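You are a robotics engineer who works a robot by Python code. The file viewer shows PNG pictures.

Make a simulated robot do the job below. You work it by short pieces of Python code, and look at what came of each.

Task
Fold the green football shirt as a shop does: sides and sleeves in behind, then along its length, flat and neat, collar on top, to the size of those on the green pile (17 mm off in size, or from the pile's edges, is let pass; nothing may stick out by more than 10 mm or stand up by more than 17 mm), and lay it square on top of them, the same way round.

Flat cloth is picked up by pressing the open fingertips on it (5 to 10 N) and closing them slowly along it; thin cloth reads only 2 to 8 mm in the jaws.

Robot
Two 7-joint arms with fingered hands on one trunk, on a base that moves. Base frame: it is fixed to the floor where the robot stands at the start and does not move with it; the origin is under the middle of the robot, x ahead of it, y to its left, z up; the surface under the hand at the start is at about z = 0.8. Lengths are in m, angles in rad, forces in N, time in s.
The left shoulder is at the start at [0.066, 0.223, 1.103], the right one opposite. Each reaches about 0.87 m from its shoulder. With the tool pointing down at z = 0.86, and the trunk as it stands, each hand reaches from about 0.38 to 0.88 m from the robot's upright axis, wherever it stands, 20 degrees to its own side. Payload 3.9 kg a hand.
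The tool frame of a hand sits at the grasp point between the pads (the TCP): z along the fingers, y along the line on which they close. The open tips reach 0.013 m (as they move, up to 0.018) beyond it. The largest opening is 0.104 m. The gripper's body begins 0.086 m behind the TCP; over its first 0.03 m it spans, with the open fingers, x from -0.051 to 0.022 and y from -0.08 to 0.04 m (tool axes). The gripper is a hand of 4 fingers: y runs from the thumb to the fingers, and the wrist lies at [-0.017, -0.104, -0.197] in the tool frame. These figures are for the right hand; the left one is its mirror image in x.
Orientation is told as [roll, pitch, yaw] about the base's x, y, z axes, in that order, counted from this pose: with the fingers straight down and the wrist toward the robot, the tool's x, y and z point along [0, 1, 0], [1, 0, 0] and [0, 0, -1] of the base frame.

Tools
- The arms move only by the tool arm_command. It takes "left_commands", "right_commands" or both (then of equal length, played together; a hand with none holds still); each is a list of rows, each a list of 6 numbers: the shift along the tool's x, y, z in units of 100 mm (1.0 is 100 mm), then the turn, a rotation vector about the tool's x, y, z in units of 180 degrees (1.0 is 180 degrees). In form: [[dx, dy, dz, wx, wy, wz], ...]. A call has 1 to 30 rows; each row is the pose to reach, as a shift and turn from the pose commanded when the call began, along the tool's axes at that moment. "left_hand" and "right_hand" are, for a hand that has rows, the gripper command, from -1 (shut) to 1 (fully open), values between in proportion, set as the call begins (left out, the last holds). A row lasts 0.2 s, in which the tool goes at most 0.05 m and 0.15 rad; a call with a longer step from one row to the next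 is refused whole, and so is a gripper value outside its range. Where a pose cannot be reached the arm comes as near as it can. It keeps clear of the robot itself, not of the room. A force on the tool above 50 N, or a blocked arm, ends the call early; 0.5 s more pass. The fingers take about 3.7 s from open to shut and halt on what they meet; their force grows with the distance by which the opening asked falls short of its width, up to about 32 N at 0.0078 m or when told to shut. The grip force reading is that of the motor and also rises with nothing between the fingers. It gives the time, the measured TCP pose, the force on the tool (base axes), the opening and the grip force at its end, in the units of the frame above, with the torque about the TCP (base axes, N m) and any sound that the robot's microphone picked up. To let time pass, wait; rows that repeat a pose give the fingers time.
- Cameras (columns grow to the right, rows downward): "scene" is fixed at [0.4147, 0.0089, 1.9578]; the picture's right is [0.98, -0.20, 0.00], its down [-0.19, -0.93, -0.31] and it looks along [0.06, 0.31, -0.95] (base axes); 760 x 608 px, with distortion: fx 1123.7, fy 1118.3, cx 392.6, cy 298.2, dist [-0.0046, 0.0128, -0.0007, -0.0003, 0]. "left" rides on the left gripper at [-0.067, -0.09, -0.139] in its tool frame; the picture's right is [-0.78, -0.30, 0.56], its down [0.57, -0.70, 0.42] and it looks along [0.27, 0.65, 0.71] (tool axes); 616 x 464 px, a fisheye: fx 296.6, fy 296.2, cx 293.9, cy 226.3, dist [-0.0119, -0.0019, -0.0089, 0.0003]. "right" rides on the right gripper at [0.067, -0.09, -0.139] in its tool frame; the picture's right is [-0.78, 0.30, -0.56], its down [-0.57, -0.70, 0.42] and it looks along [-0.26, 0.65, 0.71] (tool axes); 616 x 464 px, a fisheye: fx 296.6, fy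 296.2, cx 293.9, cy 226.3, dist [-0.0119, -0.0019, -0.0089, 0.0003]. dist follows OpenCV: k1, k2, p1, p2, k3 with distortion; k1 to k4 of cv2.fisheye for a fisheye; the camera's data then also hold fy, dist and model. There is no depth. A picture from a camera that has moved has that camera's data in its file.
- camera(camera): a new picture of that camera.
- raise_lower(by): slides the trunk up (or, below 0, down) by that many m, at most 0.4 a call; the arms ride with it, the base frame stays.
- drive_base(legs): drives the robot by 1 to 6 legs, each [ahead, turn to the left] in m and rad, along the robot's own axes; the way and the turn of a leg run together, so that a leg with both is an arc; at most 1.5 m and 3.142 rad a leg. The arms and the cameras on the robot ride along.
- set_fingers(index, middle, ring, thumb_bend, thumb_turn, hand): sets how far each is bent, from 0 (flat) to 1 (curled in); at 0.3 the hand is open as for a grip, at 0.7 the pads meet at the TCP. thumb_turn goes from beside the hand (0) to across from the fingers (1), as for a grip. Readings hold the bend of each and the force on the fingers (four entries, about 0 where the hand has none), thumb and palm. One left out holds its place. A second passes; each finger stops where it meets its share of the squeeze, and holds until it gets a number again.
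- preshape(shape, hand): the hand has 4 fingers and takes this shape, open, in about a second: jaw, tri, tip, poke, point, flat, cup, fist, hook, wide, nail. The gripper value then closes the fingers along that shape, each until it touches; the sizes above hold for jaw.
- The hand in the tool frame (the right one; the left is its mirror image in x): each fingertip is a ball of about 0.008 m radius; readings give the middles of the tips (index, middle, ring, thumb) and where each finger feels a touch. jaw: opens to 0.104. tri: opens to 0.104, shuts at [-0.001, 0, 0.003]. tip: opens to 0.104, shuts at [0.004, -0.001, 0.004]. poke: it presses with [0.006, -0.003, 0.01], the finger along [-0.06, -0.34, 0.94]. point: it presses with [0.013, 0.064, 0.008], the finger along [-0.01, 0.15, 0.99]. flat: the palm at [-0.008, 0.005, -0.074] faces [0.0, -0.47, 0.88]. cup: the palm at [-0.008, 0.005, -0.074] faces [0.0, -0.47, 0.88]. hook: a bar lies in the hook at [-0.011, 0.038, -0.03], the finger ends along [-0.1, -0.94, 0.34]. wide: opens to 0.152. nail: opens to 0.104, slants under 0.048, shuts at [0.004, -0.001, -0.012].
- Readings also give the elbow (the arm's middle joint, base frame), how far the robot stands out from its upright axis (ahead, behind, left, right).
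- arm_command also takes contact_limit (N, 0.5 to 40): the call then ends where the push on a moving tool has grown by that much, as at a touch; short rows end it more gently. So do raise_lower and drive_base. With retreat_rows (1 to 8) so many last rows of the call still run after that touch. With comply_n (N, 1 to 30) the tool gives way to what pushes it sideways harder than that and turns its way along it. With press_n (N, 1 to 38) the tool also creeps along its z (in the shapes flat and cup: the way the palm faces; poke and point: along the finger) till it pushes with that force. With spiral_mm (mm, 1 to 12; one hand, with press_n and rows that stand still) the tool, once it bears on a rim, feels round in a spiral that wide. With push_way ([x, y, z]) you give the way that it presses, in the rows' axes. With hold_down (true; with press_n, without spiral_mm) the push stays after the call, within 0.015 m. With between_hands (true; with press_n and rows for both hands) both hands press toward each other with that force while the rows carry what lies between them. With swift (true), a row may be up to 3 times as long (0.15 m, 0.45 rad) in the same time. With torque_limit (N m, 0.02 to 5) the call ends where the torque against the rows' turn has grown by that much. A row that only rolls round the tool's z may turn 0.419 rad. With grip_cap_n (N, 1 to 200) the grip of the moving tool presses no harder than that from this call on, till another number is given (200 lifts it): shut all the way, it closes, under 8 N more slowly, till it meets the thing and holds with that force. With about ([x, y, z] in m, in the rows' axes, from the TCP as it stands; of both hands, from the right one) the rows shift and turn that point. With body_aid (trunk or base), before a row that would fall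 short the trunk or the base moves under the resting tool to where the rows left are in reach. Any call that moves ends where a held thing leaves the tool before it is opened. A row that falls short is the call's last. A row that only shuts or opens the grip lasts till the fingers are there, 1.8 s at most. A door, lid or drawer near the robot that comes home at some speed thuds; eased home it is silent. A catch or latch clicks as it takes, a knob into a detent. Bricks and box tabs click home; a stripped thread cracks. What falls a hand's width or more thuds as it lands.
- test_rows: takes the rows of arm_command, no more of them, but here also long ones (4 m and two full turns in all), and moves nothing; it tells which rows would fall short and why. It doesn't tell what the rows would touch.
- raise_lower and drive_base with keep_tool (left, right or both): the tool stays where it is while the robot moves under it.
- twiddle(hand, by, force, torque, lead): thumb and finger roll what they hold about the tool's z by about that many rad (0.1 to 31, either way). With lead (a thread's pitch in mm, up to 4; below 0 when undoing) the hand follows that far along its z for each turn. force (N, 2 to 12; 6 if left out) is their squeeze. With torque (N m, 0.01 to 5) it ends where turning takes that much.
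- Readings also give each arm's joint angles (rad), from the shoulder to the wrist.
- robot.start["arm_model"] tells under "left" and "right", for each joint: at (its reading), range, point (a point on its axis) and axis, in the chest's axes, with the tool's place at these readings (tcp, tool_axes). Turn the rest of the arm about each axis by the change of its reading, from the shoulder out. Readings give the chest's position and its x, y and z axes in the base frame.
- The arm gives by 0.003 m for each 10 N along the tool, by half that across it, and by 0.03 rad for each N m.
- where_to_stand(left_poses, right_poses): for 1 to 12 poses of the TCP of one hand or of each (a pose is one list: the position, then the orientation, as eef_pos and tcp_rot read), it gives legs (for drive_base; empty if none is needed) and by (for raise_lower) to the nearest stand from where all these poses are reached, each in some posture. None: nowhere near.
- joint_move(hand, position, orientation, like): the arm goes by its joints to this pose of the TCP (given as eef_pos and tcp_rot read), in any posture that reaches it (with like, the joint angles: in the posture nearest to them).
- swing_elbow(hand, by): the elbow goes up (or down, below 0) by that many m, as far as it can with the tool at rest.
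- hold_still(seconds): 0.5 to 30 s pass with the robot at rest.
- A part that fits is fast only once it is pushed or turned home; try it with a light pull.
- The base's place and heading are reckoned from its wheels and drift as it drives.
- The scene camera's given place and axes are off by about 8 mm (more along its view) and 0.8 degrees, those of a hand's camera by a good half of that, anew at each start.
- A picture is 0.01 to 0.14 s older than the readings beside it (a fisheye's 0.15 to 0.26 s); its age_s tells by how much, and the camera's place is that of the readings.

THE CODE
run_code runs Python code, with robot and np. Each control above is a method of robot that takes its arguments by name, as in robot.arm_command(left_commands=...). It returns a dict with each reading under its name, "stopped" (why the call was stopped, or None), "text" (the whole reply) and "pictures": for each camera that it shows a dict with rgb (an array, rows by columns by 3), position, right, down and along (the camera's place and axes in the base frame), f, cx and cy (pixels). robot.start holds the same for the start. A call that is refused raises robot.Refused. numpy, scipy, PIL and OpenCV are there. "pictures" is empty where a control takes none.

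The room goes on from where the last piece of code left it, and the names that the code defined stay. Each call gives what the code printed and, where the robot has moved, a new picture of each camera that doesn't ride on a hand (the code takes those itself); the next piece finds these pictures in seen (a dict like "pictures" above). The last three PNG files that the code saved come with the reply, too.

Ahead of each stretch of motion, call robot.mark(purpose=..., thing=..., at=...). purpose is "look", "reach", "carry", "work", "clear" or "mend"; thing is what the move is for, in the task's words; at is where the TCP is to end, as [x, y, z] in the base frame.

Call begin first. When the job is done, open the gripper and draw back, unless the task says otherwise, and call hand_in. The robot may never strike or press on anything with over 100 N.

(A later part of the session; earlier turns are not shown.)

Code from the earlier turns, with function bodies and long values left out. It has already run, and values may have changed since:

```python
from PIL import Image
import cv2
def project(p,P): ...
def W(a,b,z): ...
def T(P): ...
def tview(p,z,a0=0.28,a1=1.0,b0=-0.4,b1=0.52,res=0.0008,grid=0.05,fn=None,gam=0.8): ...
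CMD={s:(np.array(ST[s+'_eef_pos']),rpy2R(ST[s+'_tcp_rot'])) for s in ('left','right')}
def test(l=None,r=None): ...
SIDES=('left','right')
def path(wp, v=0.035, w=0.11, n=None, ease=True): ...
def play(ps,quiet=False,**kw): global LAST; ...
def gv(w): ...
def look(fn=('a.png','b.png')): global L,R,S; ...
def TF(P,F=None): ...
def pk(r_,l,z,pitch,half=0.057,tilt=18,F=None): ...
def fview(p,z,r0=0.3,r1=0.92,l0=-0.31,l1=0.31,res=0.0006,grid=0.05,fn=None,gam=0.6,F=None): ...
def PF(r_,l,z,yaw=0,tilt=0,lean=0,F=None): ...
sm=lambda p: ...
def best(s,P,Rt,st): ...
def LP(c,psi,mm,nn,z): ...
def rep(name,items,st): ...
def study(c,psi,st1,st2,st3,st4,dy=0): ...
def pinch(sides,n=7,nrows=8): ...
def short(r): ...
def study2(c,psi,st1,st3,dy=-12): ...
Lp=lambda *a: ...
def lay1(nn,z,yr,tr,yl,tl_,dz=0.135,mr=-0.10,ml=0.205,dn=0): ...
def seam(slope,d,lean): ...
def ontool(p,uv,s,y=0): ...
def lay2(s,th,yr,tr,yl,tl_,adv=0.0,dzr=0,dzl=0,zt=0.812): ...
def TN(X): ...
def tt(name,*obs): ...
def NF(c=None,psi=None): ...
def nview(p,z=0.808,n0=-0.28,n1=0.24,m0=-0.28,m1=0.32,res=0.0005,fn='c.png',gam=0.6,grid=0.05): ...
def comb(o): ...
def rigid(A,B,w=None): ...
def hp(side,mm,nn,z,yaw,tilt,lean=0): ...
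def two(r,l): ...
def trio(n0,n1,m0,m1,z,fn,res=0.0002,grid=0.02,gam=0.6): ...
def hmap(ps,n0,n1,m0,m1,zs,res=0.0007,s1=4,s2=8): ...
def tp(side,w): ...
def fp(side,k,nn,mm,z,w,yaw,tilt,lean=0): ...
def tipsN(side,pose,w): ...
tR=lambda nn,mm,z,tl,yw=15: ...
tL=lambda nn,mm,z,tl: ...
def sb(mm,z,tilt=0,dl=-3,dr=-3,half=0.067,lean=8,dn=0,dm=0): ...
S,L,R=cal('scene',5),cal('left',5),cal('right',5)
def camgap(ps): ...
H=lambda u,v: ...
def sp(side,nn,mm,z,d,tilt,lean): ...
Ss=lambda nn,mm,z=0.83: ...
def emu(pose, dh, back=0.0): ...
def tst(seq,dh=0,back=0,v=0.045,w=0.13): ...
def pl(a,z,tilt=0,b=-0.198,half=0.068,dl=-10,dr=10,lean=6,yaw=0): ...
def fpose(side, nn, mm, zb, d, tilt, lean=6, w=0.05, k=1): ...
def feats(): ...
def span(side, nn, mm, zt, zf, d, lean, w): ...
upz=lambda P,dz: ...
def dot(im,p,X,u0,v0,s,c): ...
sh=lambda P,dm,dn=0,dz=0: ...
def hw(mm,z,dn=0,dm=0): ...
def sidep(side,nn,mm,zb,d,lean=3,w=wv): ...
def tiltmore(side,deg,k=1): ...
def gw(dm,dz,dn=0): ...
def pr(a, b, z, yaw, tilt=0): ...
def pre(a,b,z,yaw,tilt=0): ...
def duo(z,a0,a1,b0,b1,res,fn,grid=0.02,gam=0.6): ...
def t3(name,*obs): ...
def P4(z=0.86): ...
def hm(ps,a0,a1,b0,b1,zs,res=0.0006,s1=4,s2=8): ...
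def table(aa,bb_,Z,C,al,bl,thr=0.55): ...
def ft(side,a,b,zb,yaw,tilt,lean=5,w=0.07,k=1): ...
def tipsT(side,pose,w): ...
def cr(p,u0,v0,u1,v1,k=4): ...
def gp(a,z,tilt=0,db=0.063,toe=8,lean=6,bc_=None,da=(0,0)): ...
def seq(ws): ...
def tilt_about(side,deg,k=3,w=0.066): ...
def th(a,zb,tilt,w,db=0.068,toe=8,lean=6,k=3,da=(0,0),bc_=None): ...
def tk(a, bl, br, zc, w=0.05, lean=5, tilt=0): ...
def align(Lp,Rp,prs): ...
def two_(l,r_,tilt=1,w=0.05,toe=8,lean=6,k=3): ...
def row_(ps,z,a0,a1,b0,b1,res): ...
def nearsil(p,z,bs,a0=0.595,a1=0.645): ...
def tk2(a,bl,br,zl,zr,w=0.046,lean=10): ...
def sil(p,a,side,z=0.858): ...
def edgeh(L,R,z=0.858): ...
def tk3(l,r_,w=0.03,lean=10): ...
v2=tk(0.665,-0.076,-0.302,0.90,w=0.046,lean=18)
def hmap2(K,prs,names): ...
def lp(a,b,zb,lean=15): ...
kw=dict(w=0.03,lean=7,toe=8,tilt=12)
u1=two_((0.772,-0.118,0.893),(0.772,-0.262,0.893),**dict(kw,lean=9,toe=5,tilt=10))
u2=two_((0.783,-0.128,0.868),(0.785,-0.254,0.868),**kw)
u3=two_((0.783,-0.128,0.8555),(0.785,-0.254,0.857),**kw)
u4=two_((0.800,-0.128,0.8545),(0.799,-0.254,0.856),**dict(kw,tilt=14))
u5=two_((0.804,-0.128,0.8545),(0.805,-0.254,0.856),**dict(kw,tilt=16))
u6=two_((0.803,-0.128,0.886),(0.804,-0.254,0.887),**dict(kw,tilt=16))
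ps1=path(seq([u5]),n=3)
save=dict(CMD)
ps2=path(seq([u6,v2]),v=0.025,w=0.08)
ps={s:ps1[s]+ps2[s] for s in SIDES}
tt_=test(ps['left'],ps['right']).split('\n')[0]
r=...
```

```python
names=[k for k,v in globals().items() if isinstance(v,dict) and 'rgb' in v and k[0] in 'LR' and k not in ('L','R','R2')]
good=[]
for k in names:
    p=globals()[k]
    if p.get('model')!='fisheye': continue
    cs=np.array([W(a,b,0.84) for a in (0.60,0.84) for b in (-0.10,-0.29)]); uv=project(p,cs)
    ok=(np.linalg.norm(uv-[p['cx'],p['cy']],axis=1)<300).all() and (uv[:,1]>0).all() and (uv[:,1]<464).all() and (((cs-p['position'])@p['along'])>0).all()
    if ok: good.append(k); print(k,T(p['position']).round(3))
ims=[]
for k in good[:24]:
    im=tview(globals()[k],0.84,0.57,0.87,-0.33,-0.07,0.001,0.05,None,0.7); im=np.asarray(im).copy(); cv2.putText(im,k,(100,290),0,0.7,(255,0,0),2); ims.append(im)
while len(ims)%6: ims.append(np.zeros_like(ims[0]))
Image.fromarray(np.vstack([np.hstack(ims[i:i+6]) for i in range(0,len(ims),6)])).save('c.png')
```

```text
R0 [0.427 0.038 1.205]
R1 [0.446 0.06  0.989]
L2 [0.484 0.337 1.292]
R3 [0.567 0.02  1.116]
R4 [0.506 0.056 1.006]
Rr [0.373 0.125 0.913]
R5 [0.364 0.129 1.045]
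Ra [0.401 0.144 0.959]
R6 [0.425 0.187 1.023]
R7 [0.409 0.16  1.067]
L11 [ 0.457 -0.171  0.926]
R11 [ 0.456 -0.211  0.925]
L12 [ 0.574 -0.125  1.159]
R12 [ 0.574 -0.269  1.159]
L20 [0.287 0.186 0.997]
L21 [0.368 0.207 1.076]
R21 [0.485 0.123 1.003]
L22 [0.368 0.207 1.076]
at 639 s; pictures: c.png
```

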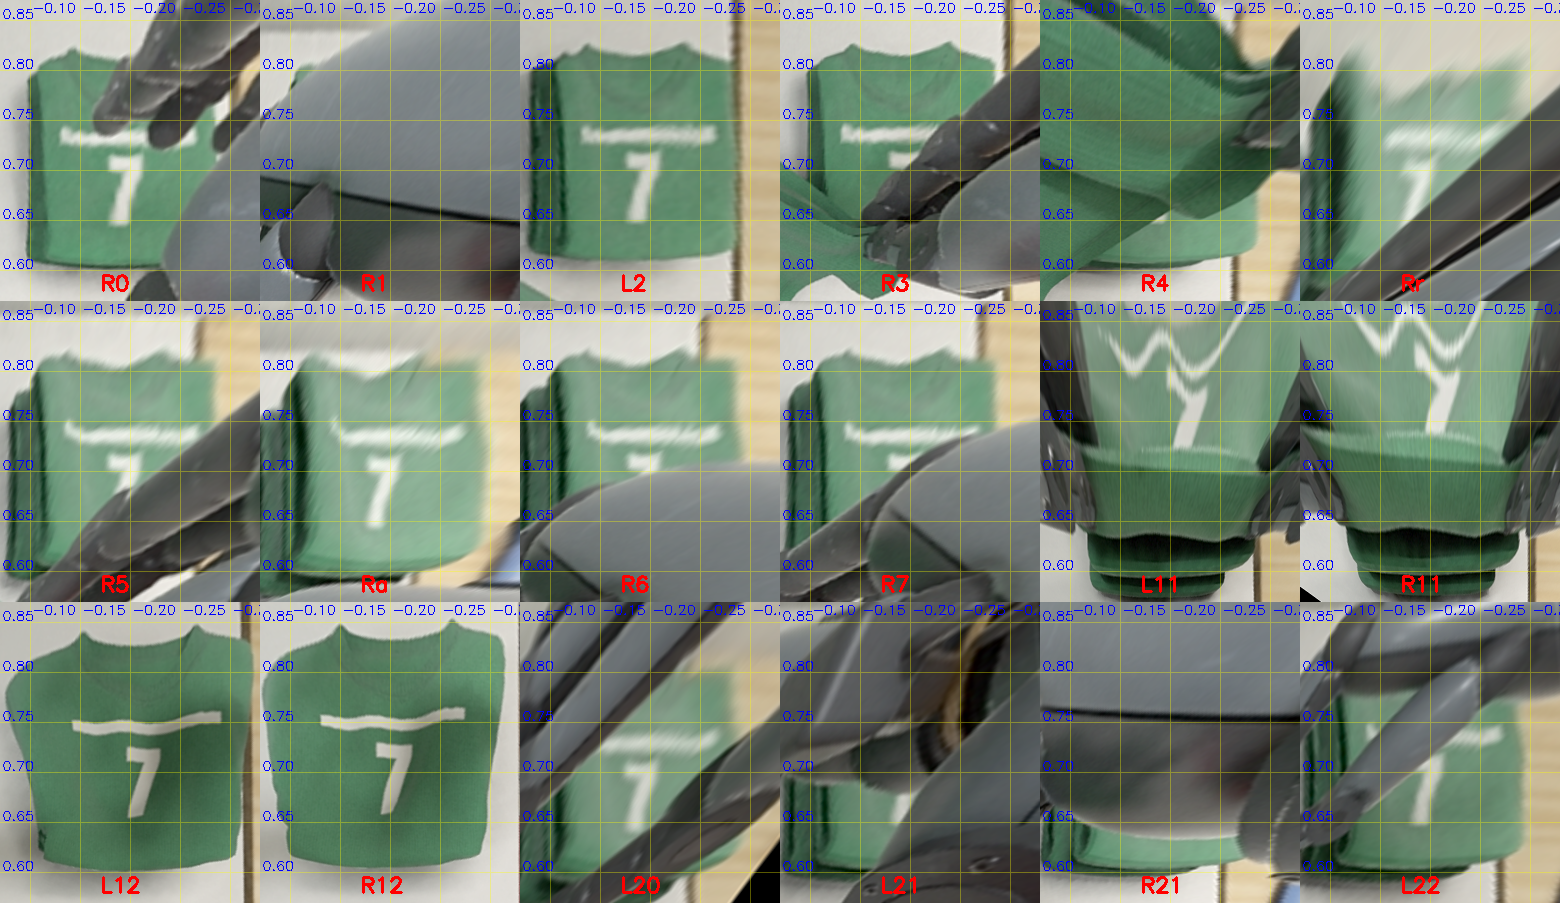

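```python
kw=dict(w=0.03,lean=8,toe=8,tilt=10)
u1=two_((0.650,-0.122,0.890),(0.654,-0.256,0.890),**dict(kw,lean=10,toe=4))
u2=two_((0.648,-0.130,0.868),(0.654,-0.248,0.868),**kw)
u3=two_((0.646,-0.131,0.854),(0.652,-0.247,0.856),**kw)
u4=two_((0.639,-0.132,0.8535),(0.642,-0.245,0.8555),**kw)
for s in SIDES: print(tipsT(s,u4[s],0.03),T(u4[s][0]).round(3))
ps1=path(seq([u1,u2,u3]),v=0.016,w=0.08)
save=dict(CMD); CMD.update(u3); ps2=path(seq([u4]),n=4); CMD.update(save)
ps={s:ps1[s]+ps2[s] for s in SIDES}
print([tipsT('left',p,0.03)[[3]].tolist() for p in ps['left']])
tt_=test(ps['left'],ps['right']).split('\n')[0]
print(len(ps['left']),min(camgap(ps)),tt_)
if tt_.startswith('every') and min(camgap(ps))>0.034:
    robot.mark(purpose='work',thing='green football shirt',at=[float(x) for x in u4['left'][0]])
    r=play(ps); short(r)
    look(); P4(0.858)
```

```text
[[ 0.683 -0.147  0.87 ]
 [ 0.687 -0.128  0.867]
 [ 0.689 -0.107  0.868]
 [ 0.639 -0.132  0.862]] [ 0.662 -0.135  0.869]
[[ 0.686 -0.23   0.872]
 [ 0.69  -0.249  0.869]
 [ 0.692 -0.27   0.87 ]
 [ 0.642 -0.245  0.864]] [ 0.665 -0.242  0.871]
[[[0.67, -0.08, 0.9]], [[0.663, -0.094, 0.9]], [[0.656, -0.106, 0.9]], [[0.652, -0.116, 0.899]], [[0.65, -0.124, 0.897]], [[0.648, -0.129, 0.881]], [[0.647, -0.131, 0.867]], [[0.646, -0.131, 0.862]], [[0.645, -0.131, 0.862]], [[0.642, -0.132, 0.862]], [[0.64, -0.132, 0.862]], [[0.639, -0.132, 0.862]]]
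12 0.046 every row is in reach
t 642.4 stopped None
left [ 0.6617 -0.1338  0.8696] rot [-8.  -9.7  4.5] F [1.1, 0.2, 1.6] w 0.0293 g 0.1 ff [0.0, 0.1, 0.0, 0.0, 0.0, 0.0]
right [ 0.6646 -0.2411  0.8711] rot [ 7.9 -9.9 20.5] F [0.8, 0.0, 1.5] w 0.0291 g 0.2 ff [0.0, 0.0, 0.0, 0.1, 0.1, 0.0]
[] None
at 644 s; pictures: scene, a.png, b.png, c.png
```

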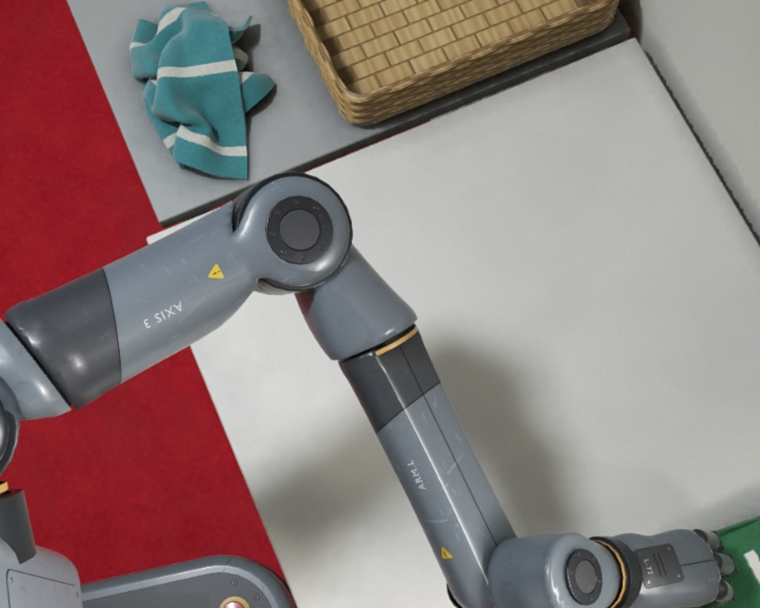

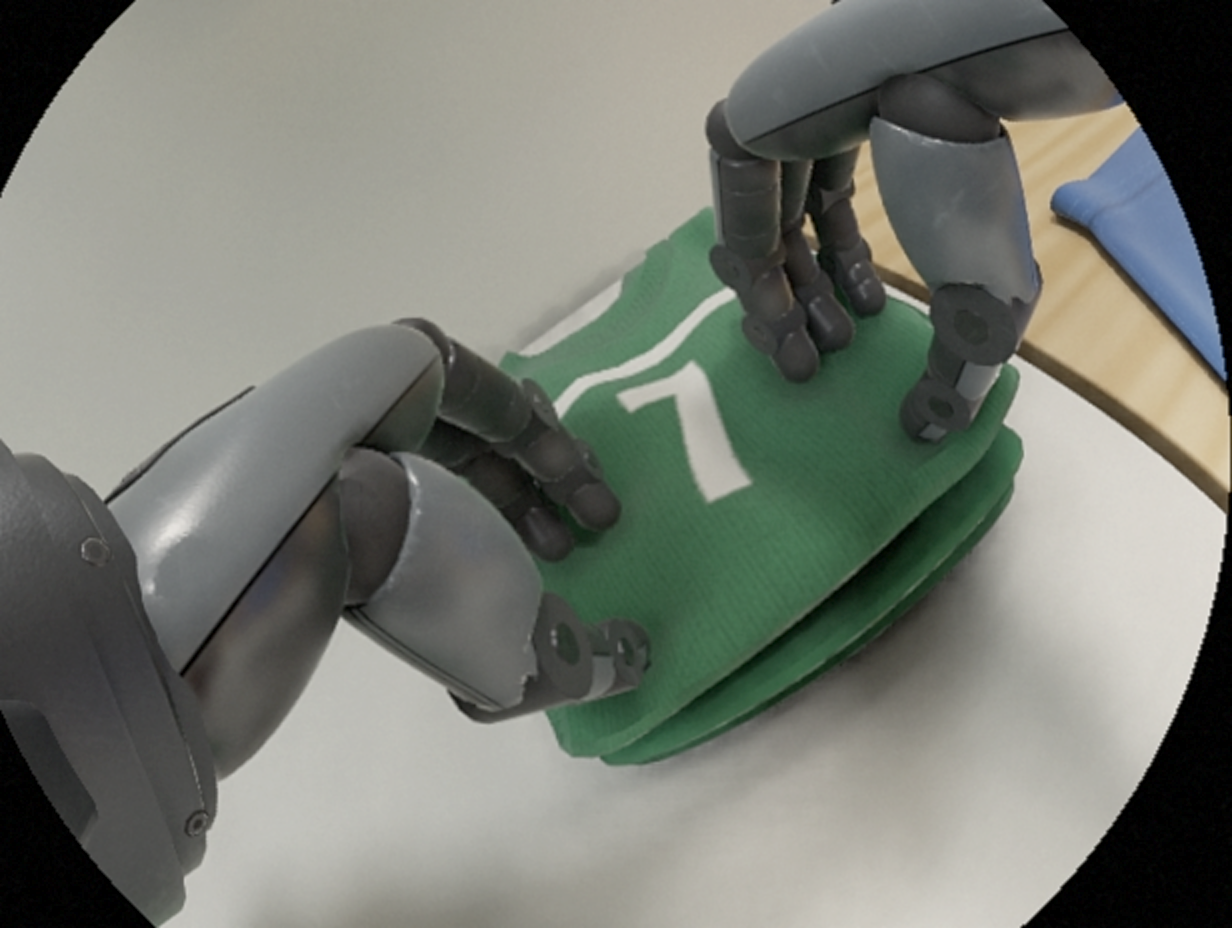

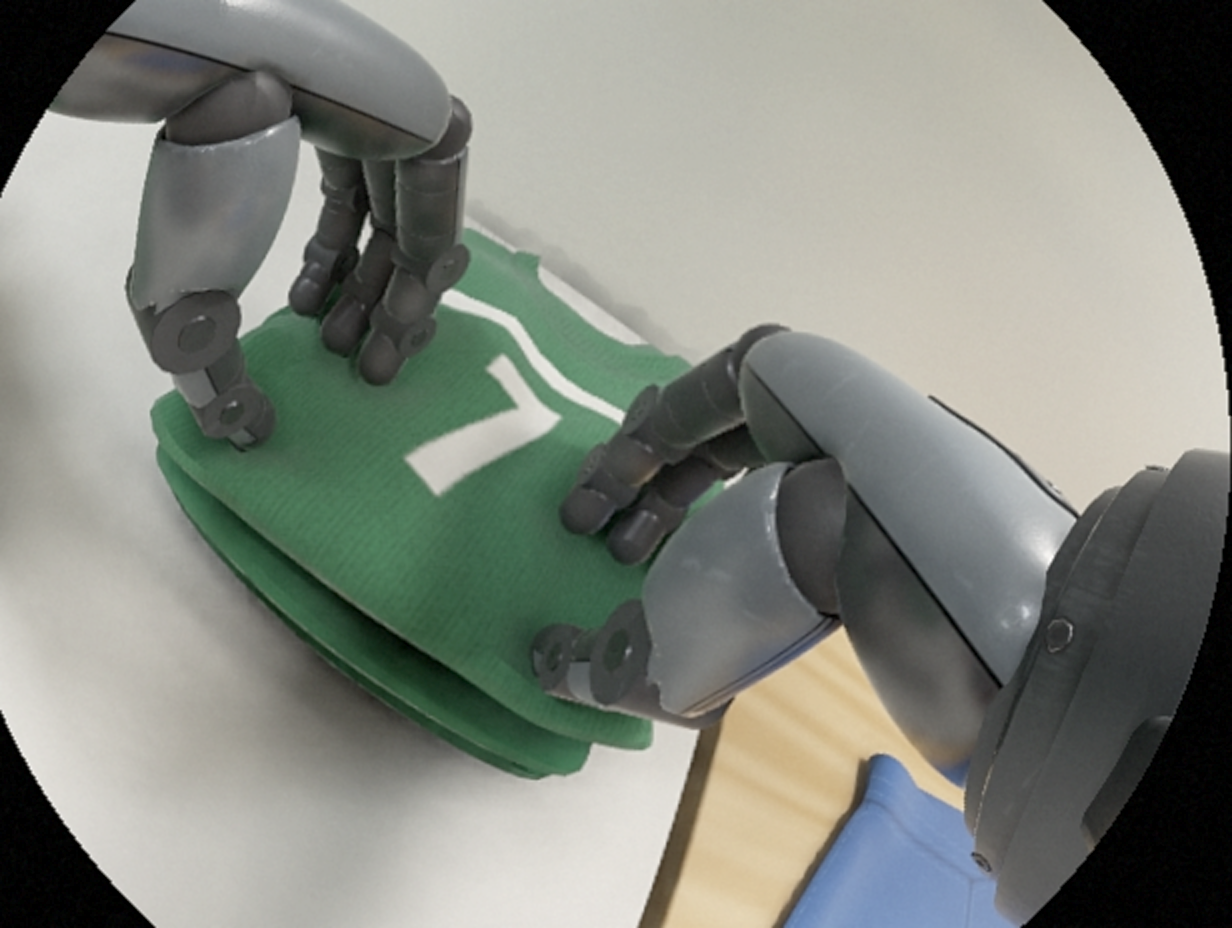

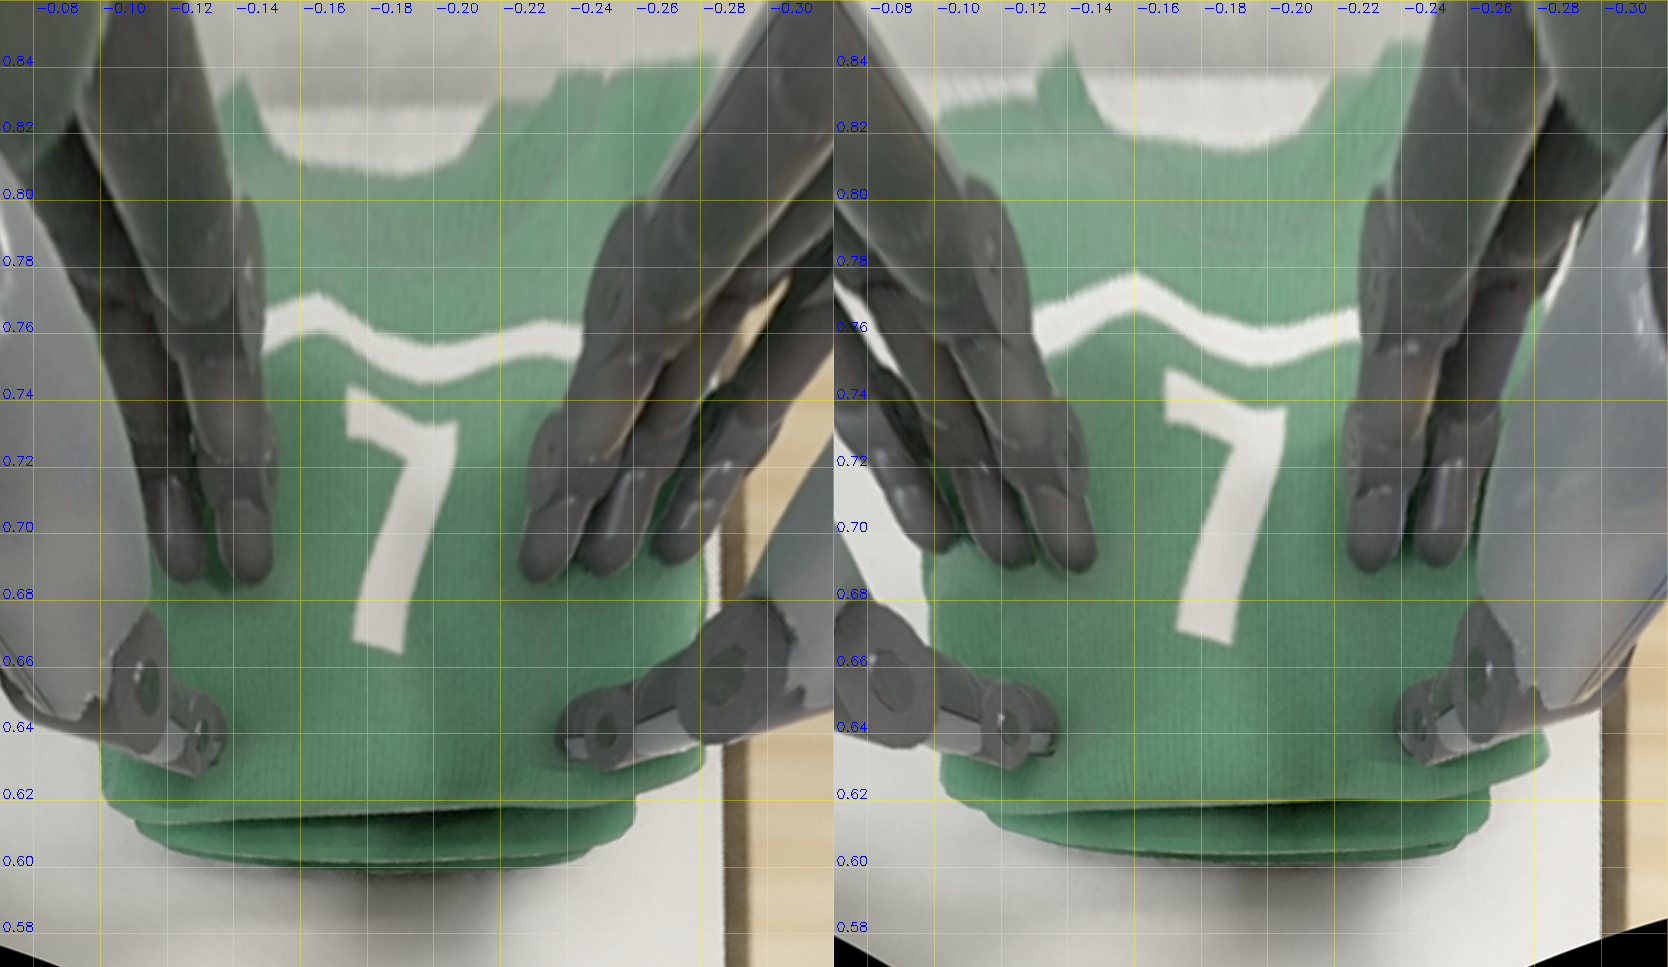

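```python
v0={s:upz(CMD[s],0.03) for s in SIDES}
v1=tk(0.648,-0.080,-0.298,0.895,w=0.046,lean=15); v3=tk(0.650,-0.074,-0.304,0.868,w=0.046,lean=18)
ps=path(seq([v0,v1,v3]),v=0.022,w=0.09)
tt_=test(ps['left'],ps['right']).split('\n')[0]
print([tipsT('left',p,0.046)[[0,3]].tolist() for p in ps['left']])
print(len(ps['left']),min(camgap(ps)),tt_)
if tt_.startswith('every') and min(camgap(ps))>0.034:
    robot.mark(purpose='reach',thing='green football shirt',at=[float(x) for x in v3['left'][0]])
    r=play(ps,left_hand=gv(0.046),right_hand=gv(0.046)); short(r)
    look(); P4(0.858); K9=(L,R); edgeh(L,R)
```

```text
[[[0.691, -0.149, 0.879], [0.631, -0.131, 0.868]], [[0.691, -0.149, 0.898], [0.631, -0.131, 0.887]], [[0.692, -0.145, 0.901], [0.632, -0.129, 0.891]], [[0.697, -0.129, 0.9], [0.635, -0.118, 0.892]], [[0.703, -0.108, 0.899], [0.641, -0.101, 0.893]], [[0.708, -0.089, 0.897], [0.646, -0.086, 0.894]], [[0.711, -0.078, 0.895], [0.649, -0.078, 0.893]], [[0.712, -0.075, 0.877], [0.65, -0.075, 0.876]], [[0.713, -0.074, 0.87], [0.65, -0.074, 0.868]]]
9 0.046 every row is in reach
t 646.3 stopped None
left [ 0.6805 -0.0676  0.8712] rot [-17.9   0.   21.2] F [0.1, -0.1, 0.0] w 0.0461 g 0.0 ff [0.1, 0.1, 0.0, 0.1, 0.0, 0.0]
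right [ 0.6808 -0.3089  0.8708] rot [17.8  0.   4.1] F [-0.1, 0.1, -0.1] w 0.0456 g 0.1 ff [0.1, 0.1, 0.0, 0.0, 0.0, 0.0]
[] None
0.64 L -0.0960 R -0.2852 w 0.1892 [[np.float64(0.865), np.float64(0.872)], [np.float64(0.864), np.float64(0.87)]]
0.66 L -0.0946 R -0.3156 w 0.2210 [[np.float64(0.868), np.float64(0.875)], [np.float64(0.837), np.float64(0.844)]]
0.68 L -0.0940 R -0.2850 w 0.1910 [[np.float64(0.87), np.float64(0.877)], [np.float64(0.865), np.float64(0.871)]]
0.70 L -0.0924 R -0.2848 w 0.1924 [[np.float64(0.865), np.float64(0.872)], [np.float64(0.864), np.float64(0.87)]]
0.72 L -0.0924 R -0.2846 w 0.1922 [[np.float64(0.867), np.float64(0.873)], [np.float64(0.865), np.float64(0.871)]]
0.74 L -0.0944 R -0.3060 w 0.2116 [[np.float64(0.869), np.float64(0.875)], [np.float64(0.846), np.float64(0.852)]]
0.76 L -0.0966 R -0.2828 w 0.1862 [[np.float64(0.873), np.float64(0.879)], [np.float64(0.866), np.float64(0.873)]]
0.78 L -0.0964 R -0.2808 w 0.1844 [[np.float64(0.874), np.float64(0.88)], [np.float64(0.868), np.float64(0.874)]]
0.80 L -0.0998 R -0.2796 w 0.1798 [[np.float64(0.874), np.float64(0.88)], [np.float64(0.87), np.float64(0.876)]]
at 646 s; pictures: scene, a.png, b.png, c.png
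```

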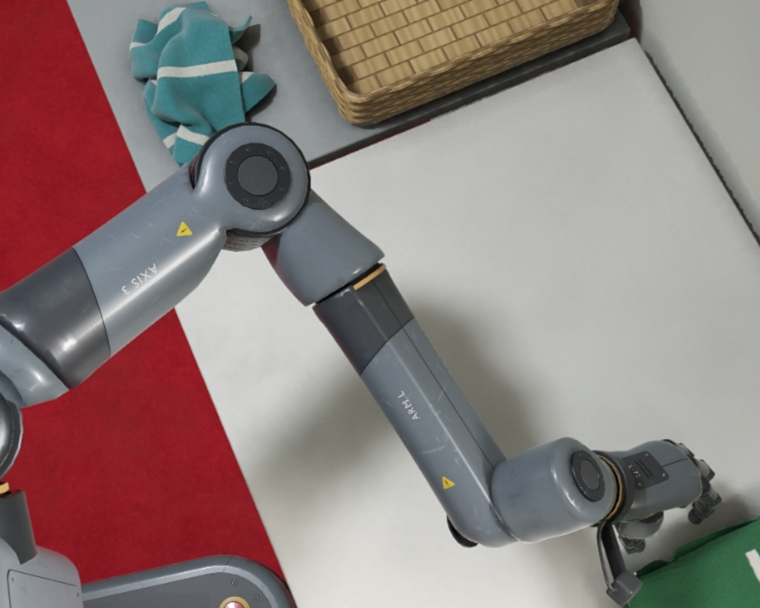

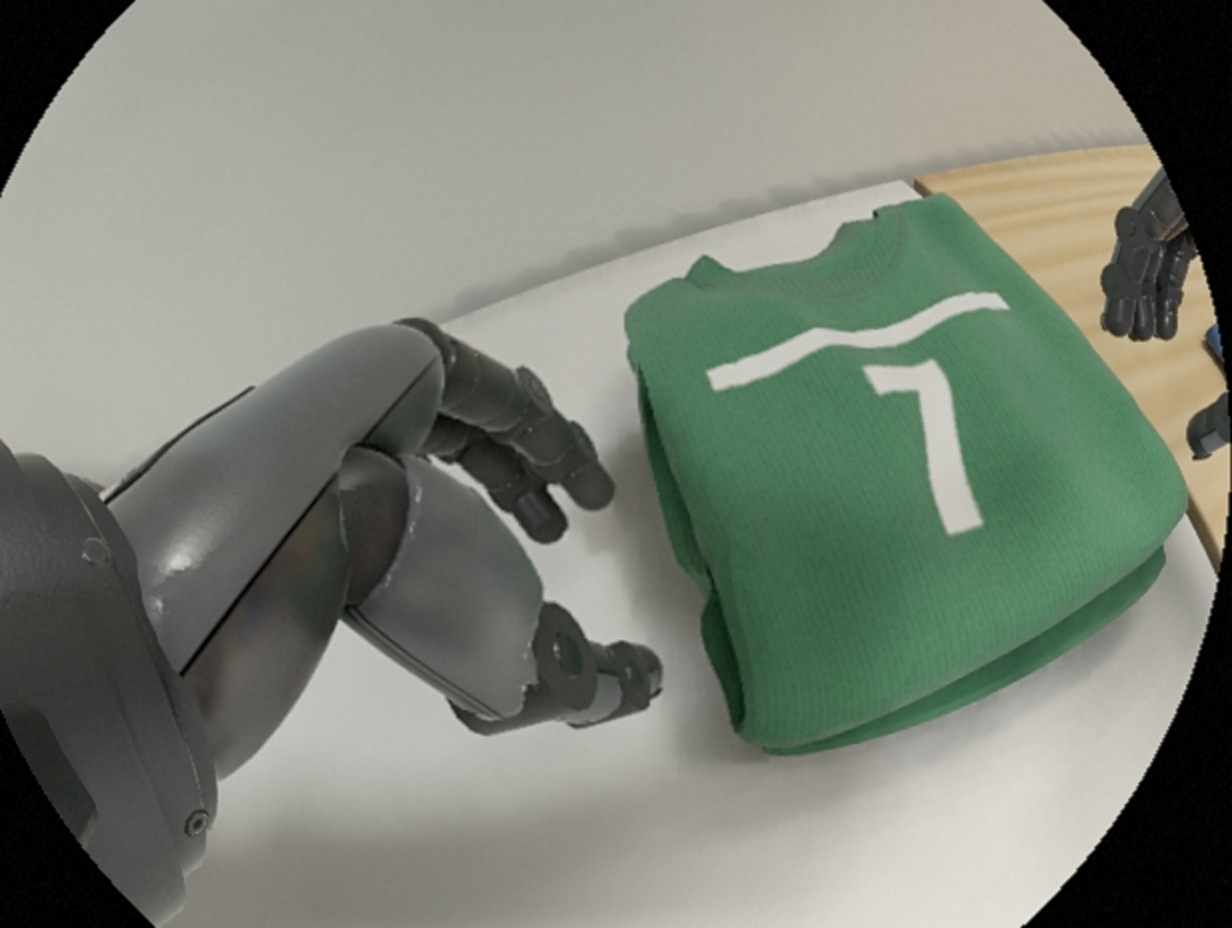

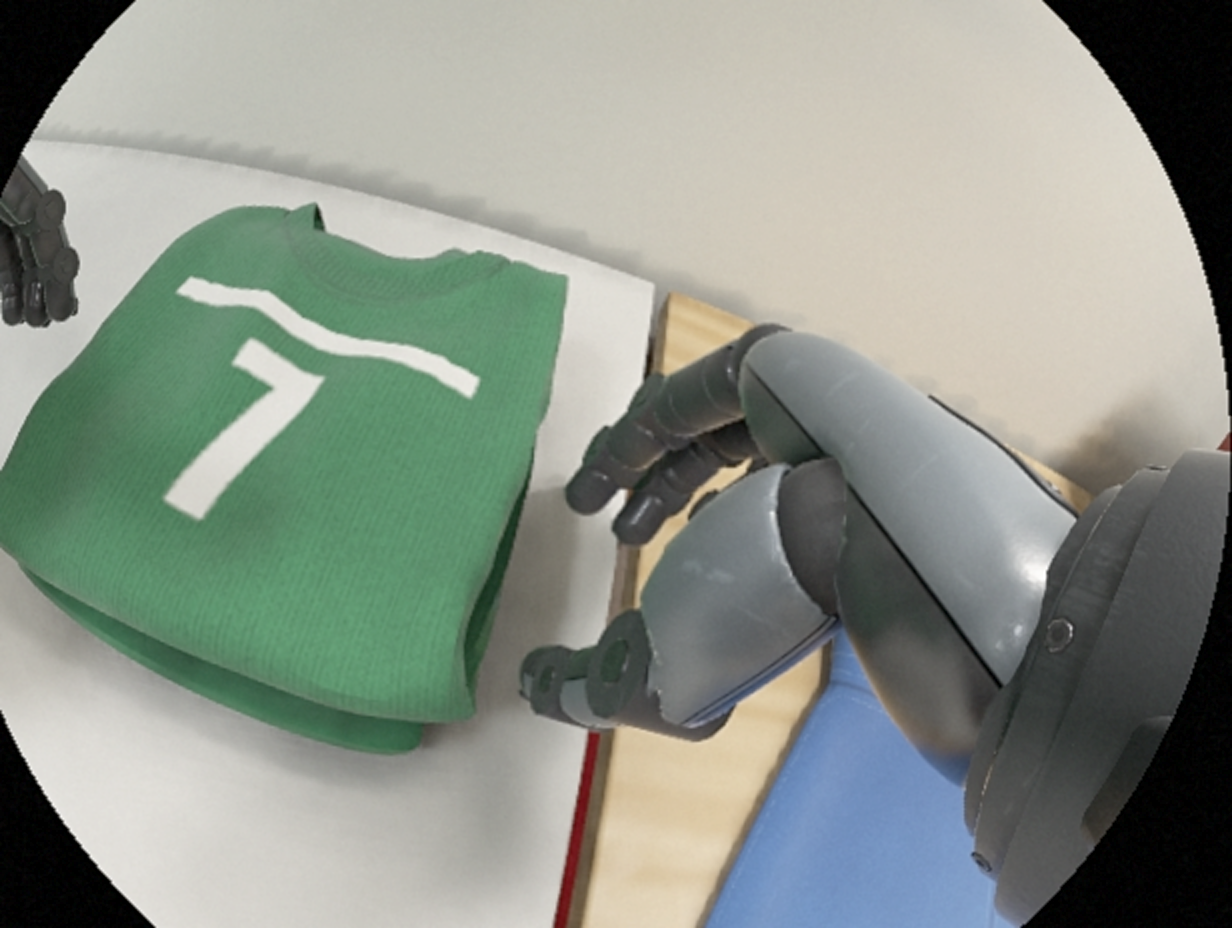

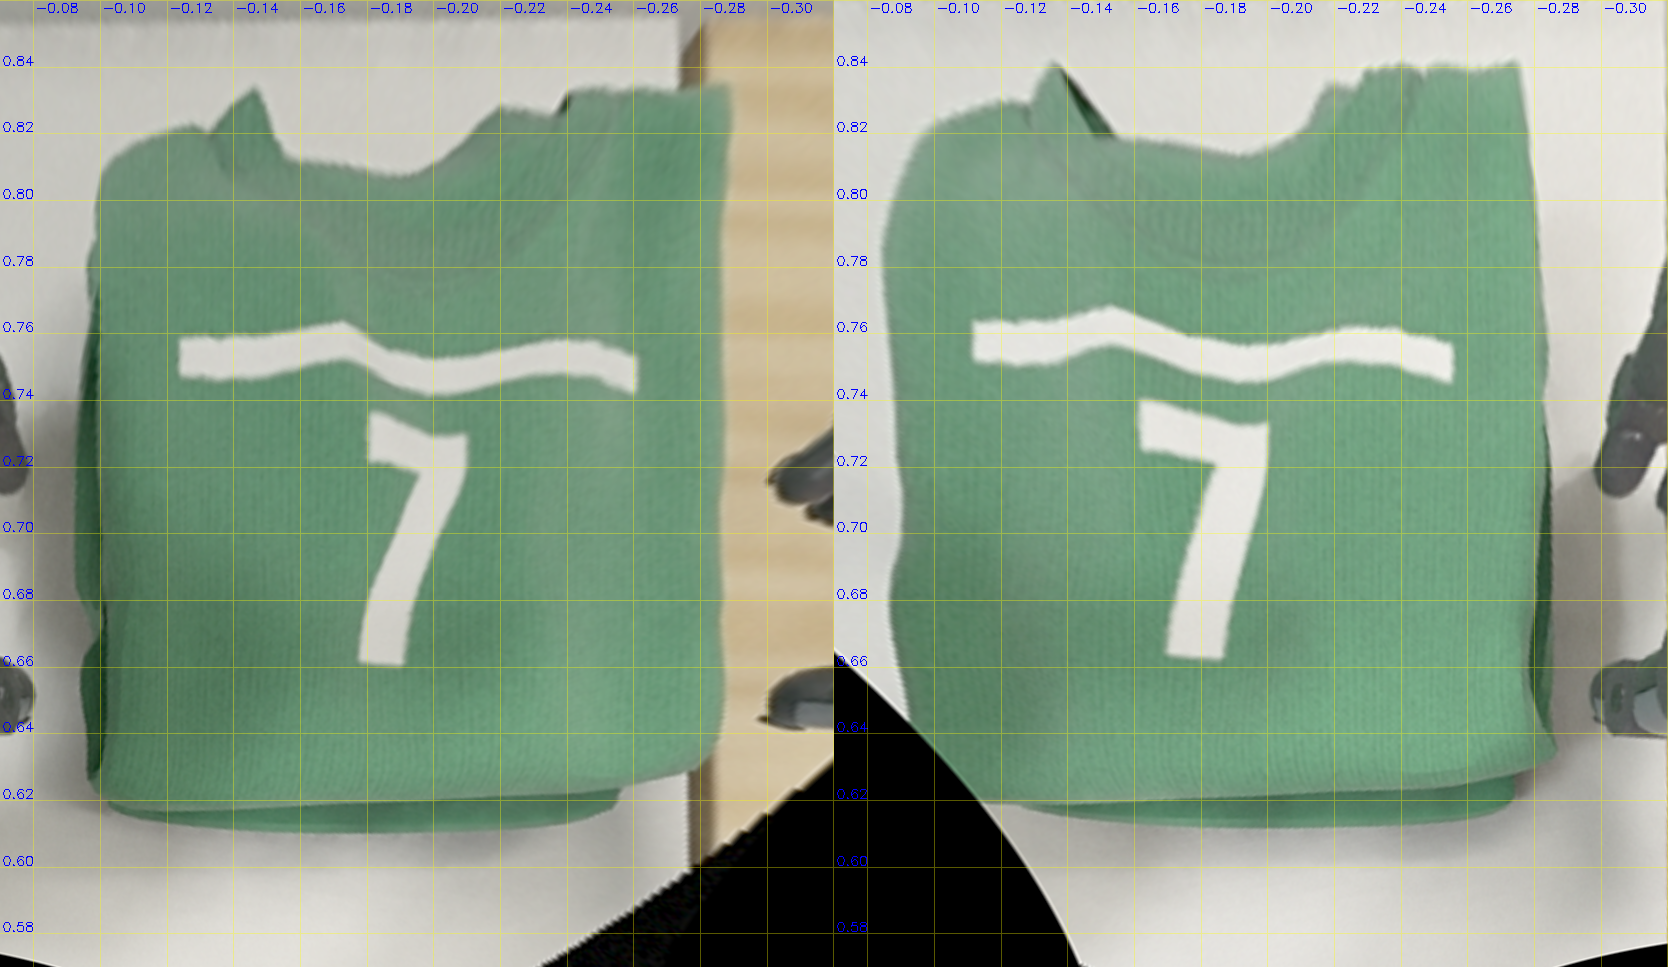

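```python
ka=tk3((0.650,-0.079,0.853),(0.645,-0.299,0.8555),w=0.046); kb=tk3((0.650,-0.106,0.8538),(0.645,-0.276,0.857),w=0.046)
kc=tk3((0.650,-0.083,0.854),(0.645,-0.297,0.857),w=0.046,lean=11)
v2=tk(0.665,-0.076,-0.302,0.90,w=0.046,lean=18)
def chain(items):
    save=dict(CMD); out={s:[] for s in items[0][0][0]}
    for ws,k in items:
        p=path({s:[w[s] for w in ws] for s in out},**k)
        for s in out: out[s]+=p[s]; CMD[s]=p[s][-1]
    CMD.update(save); return out
ps=chain([([ka],dict(n=3)),([kb],dict(n=7)),([kc],dict(n=5)),([v2],dict(n=4))])
tt_=test(ps['left'],ps['right']).split('\n')[0]
print(len(ps['left']),min(camgap(ps)),tt_)
if tt_.startswith('every') and min(camgap(ps))>0.034:
    robot.mark(purpose='work',thing='green football shirt',at=[float(x) for x in kb['left'][0]])
    r=play({s:ps[s][:10] for s in SIDES}); short(r)
    robot.mark(purpose='clear',thing='green football shirt',at=[float(x) for x in v2['left'][0]])
    r=play({s:ps[s][10:] for s in SIDES}); short(r)
    look(); P4(0.858); K10=(L,R); edgeh(L,R)
```

```text
19 0.071 every row is in reach
t 648.5 stopped None
left [ 0.6806 -0.1001  0.8575] rot [-10.4   0.   20.7] F [0.0, 0.7, -0.1] w 0.0461 g 0.1 ff [0.1, 0.1, 0.0, 0.0, 0.0, 0.1]
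right [ 0.6764 -0.2806  0.86  ] rot [10.1  0.1  4. ] F [0.2, -0.3, 0.0] w 0.0456 g 0.1 ff [0.0, 0.0, 0.1, 0.0, 0.0, 0.1]
[] None
t 651.0 stopped None
left [ 0.6958 -0.0691  0.9038] rot [-18.    0.1  20.7] F [0.1, 0.0, -0.1] w 0.0461 g 0.1 ff [0.0, 0.1, 0.1, 0.0, 0.1, 0.0]
right [ 0.696  -0.3072  0.9034] rot [17.6 -0.2  4.1] F [-0.1, 0.3, -0.1] w 0.0456 g 0.0 ff [0.0, 0.0, 0.1, 0.1, 0.1, 0.0]
[] None
0.64 L -0.1026 R -0.2788 w 0.1762 [[np.float64(0.871), np.float64(0.879)], [np.float64(0.868), np.float64(0.876)]]
0.66 L -0.1004 R -0.2800 w 0.1796 [[np.float64(0.873), np.float64(0.881)], [np.float64(0.87), np.float64(0.877)]]
0.68 L -0.0980 R -0.3198 w 0.2218 [[np.float64(0.873), np.float64(0.881)], [np.float64(0.827), np.float64(0.834)]]
0.70 L -0.0986 R -0.2778 w 0.1792 [[np.float64(0.874), np.float64(0.882)], [np.float64(0.872), np.float64(0.88)]]
0.72 L -0.0974 R -0.2796 w 0.1822 [[np.float64(0.875), np.float64(0.883)], [np.float64(0.87), np.float64(0.878)]]
0.74 L -0.0964 R -0.2826 w 0.1862 [[np.float64(0.874), np.float64(0.881)], [np.float64(0.868), np.float64(0.876)]]
0.76 L -0.0980 R -0.2828 w 0.1848 [[np.float64(0.876), np.float64(0.884)], [np.float64(0.868), np.float64(0.876)]]
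0.78 L -0.0976 R -0.2816 w 0.1840 [[np.float64(0.875), np.float64(0.882)], [np.float64(0.869), np.float64(0.877)]]
0.80 L -0.1004 R -0.2802 w 0.1798 [[np.float64(0.873), np.float64(0.881)], [np.float64(0.872), np.float64(0.879)]]
at 651 s; pictures: scene, a.png, b.png, c.png
```

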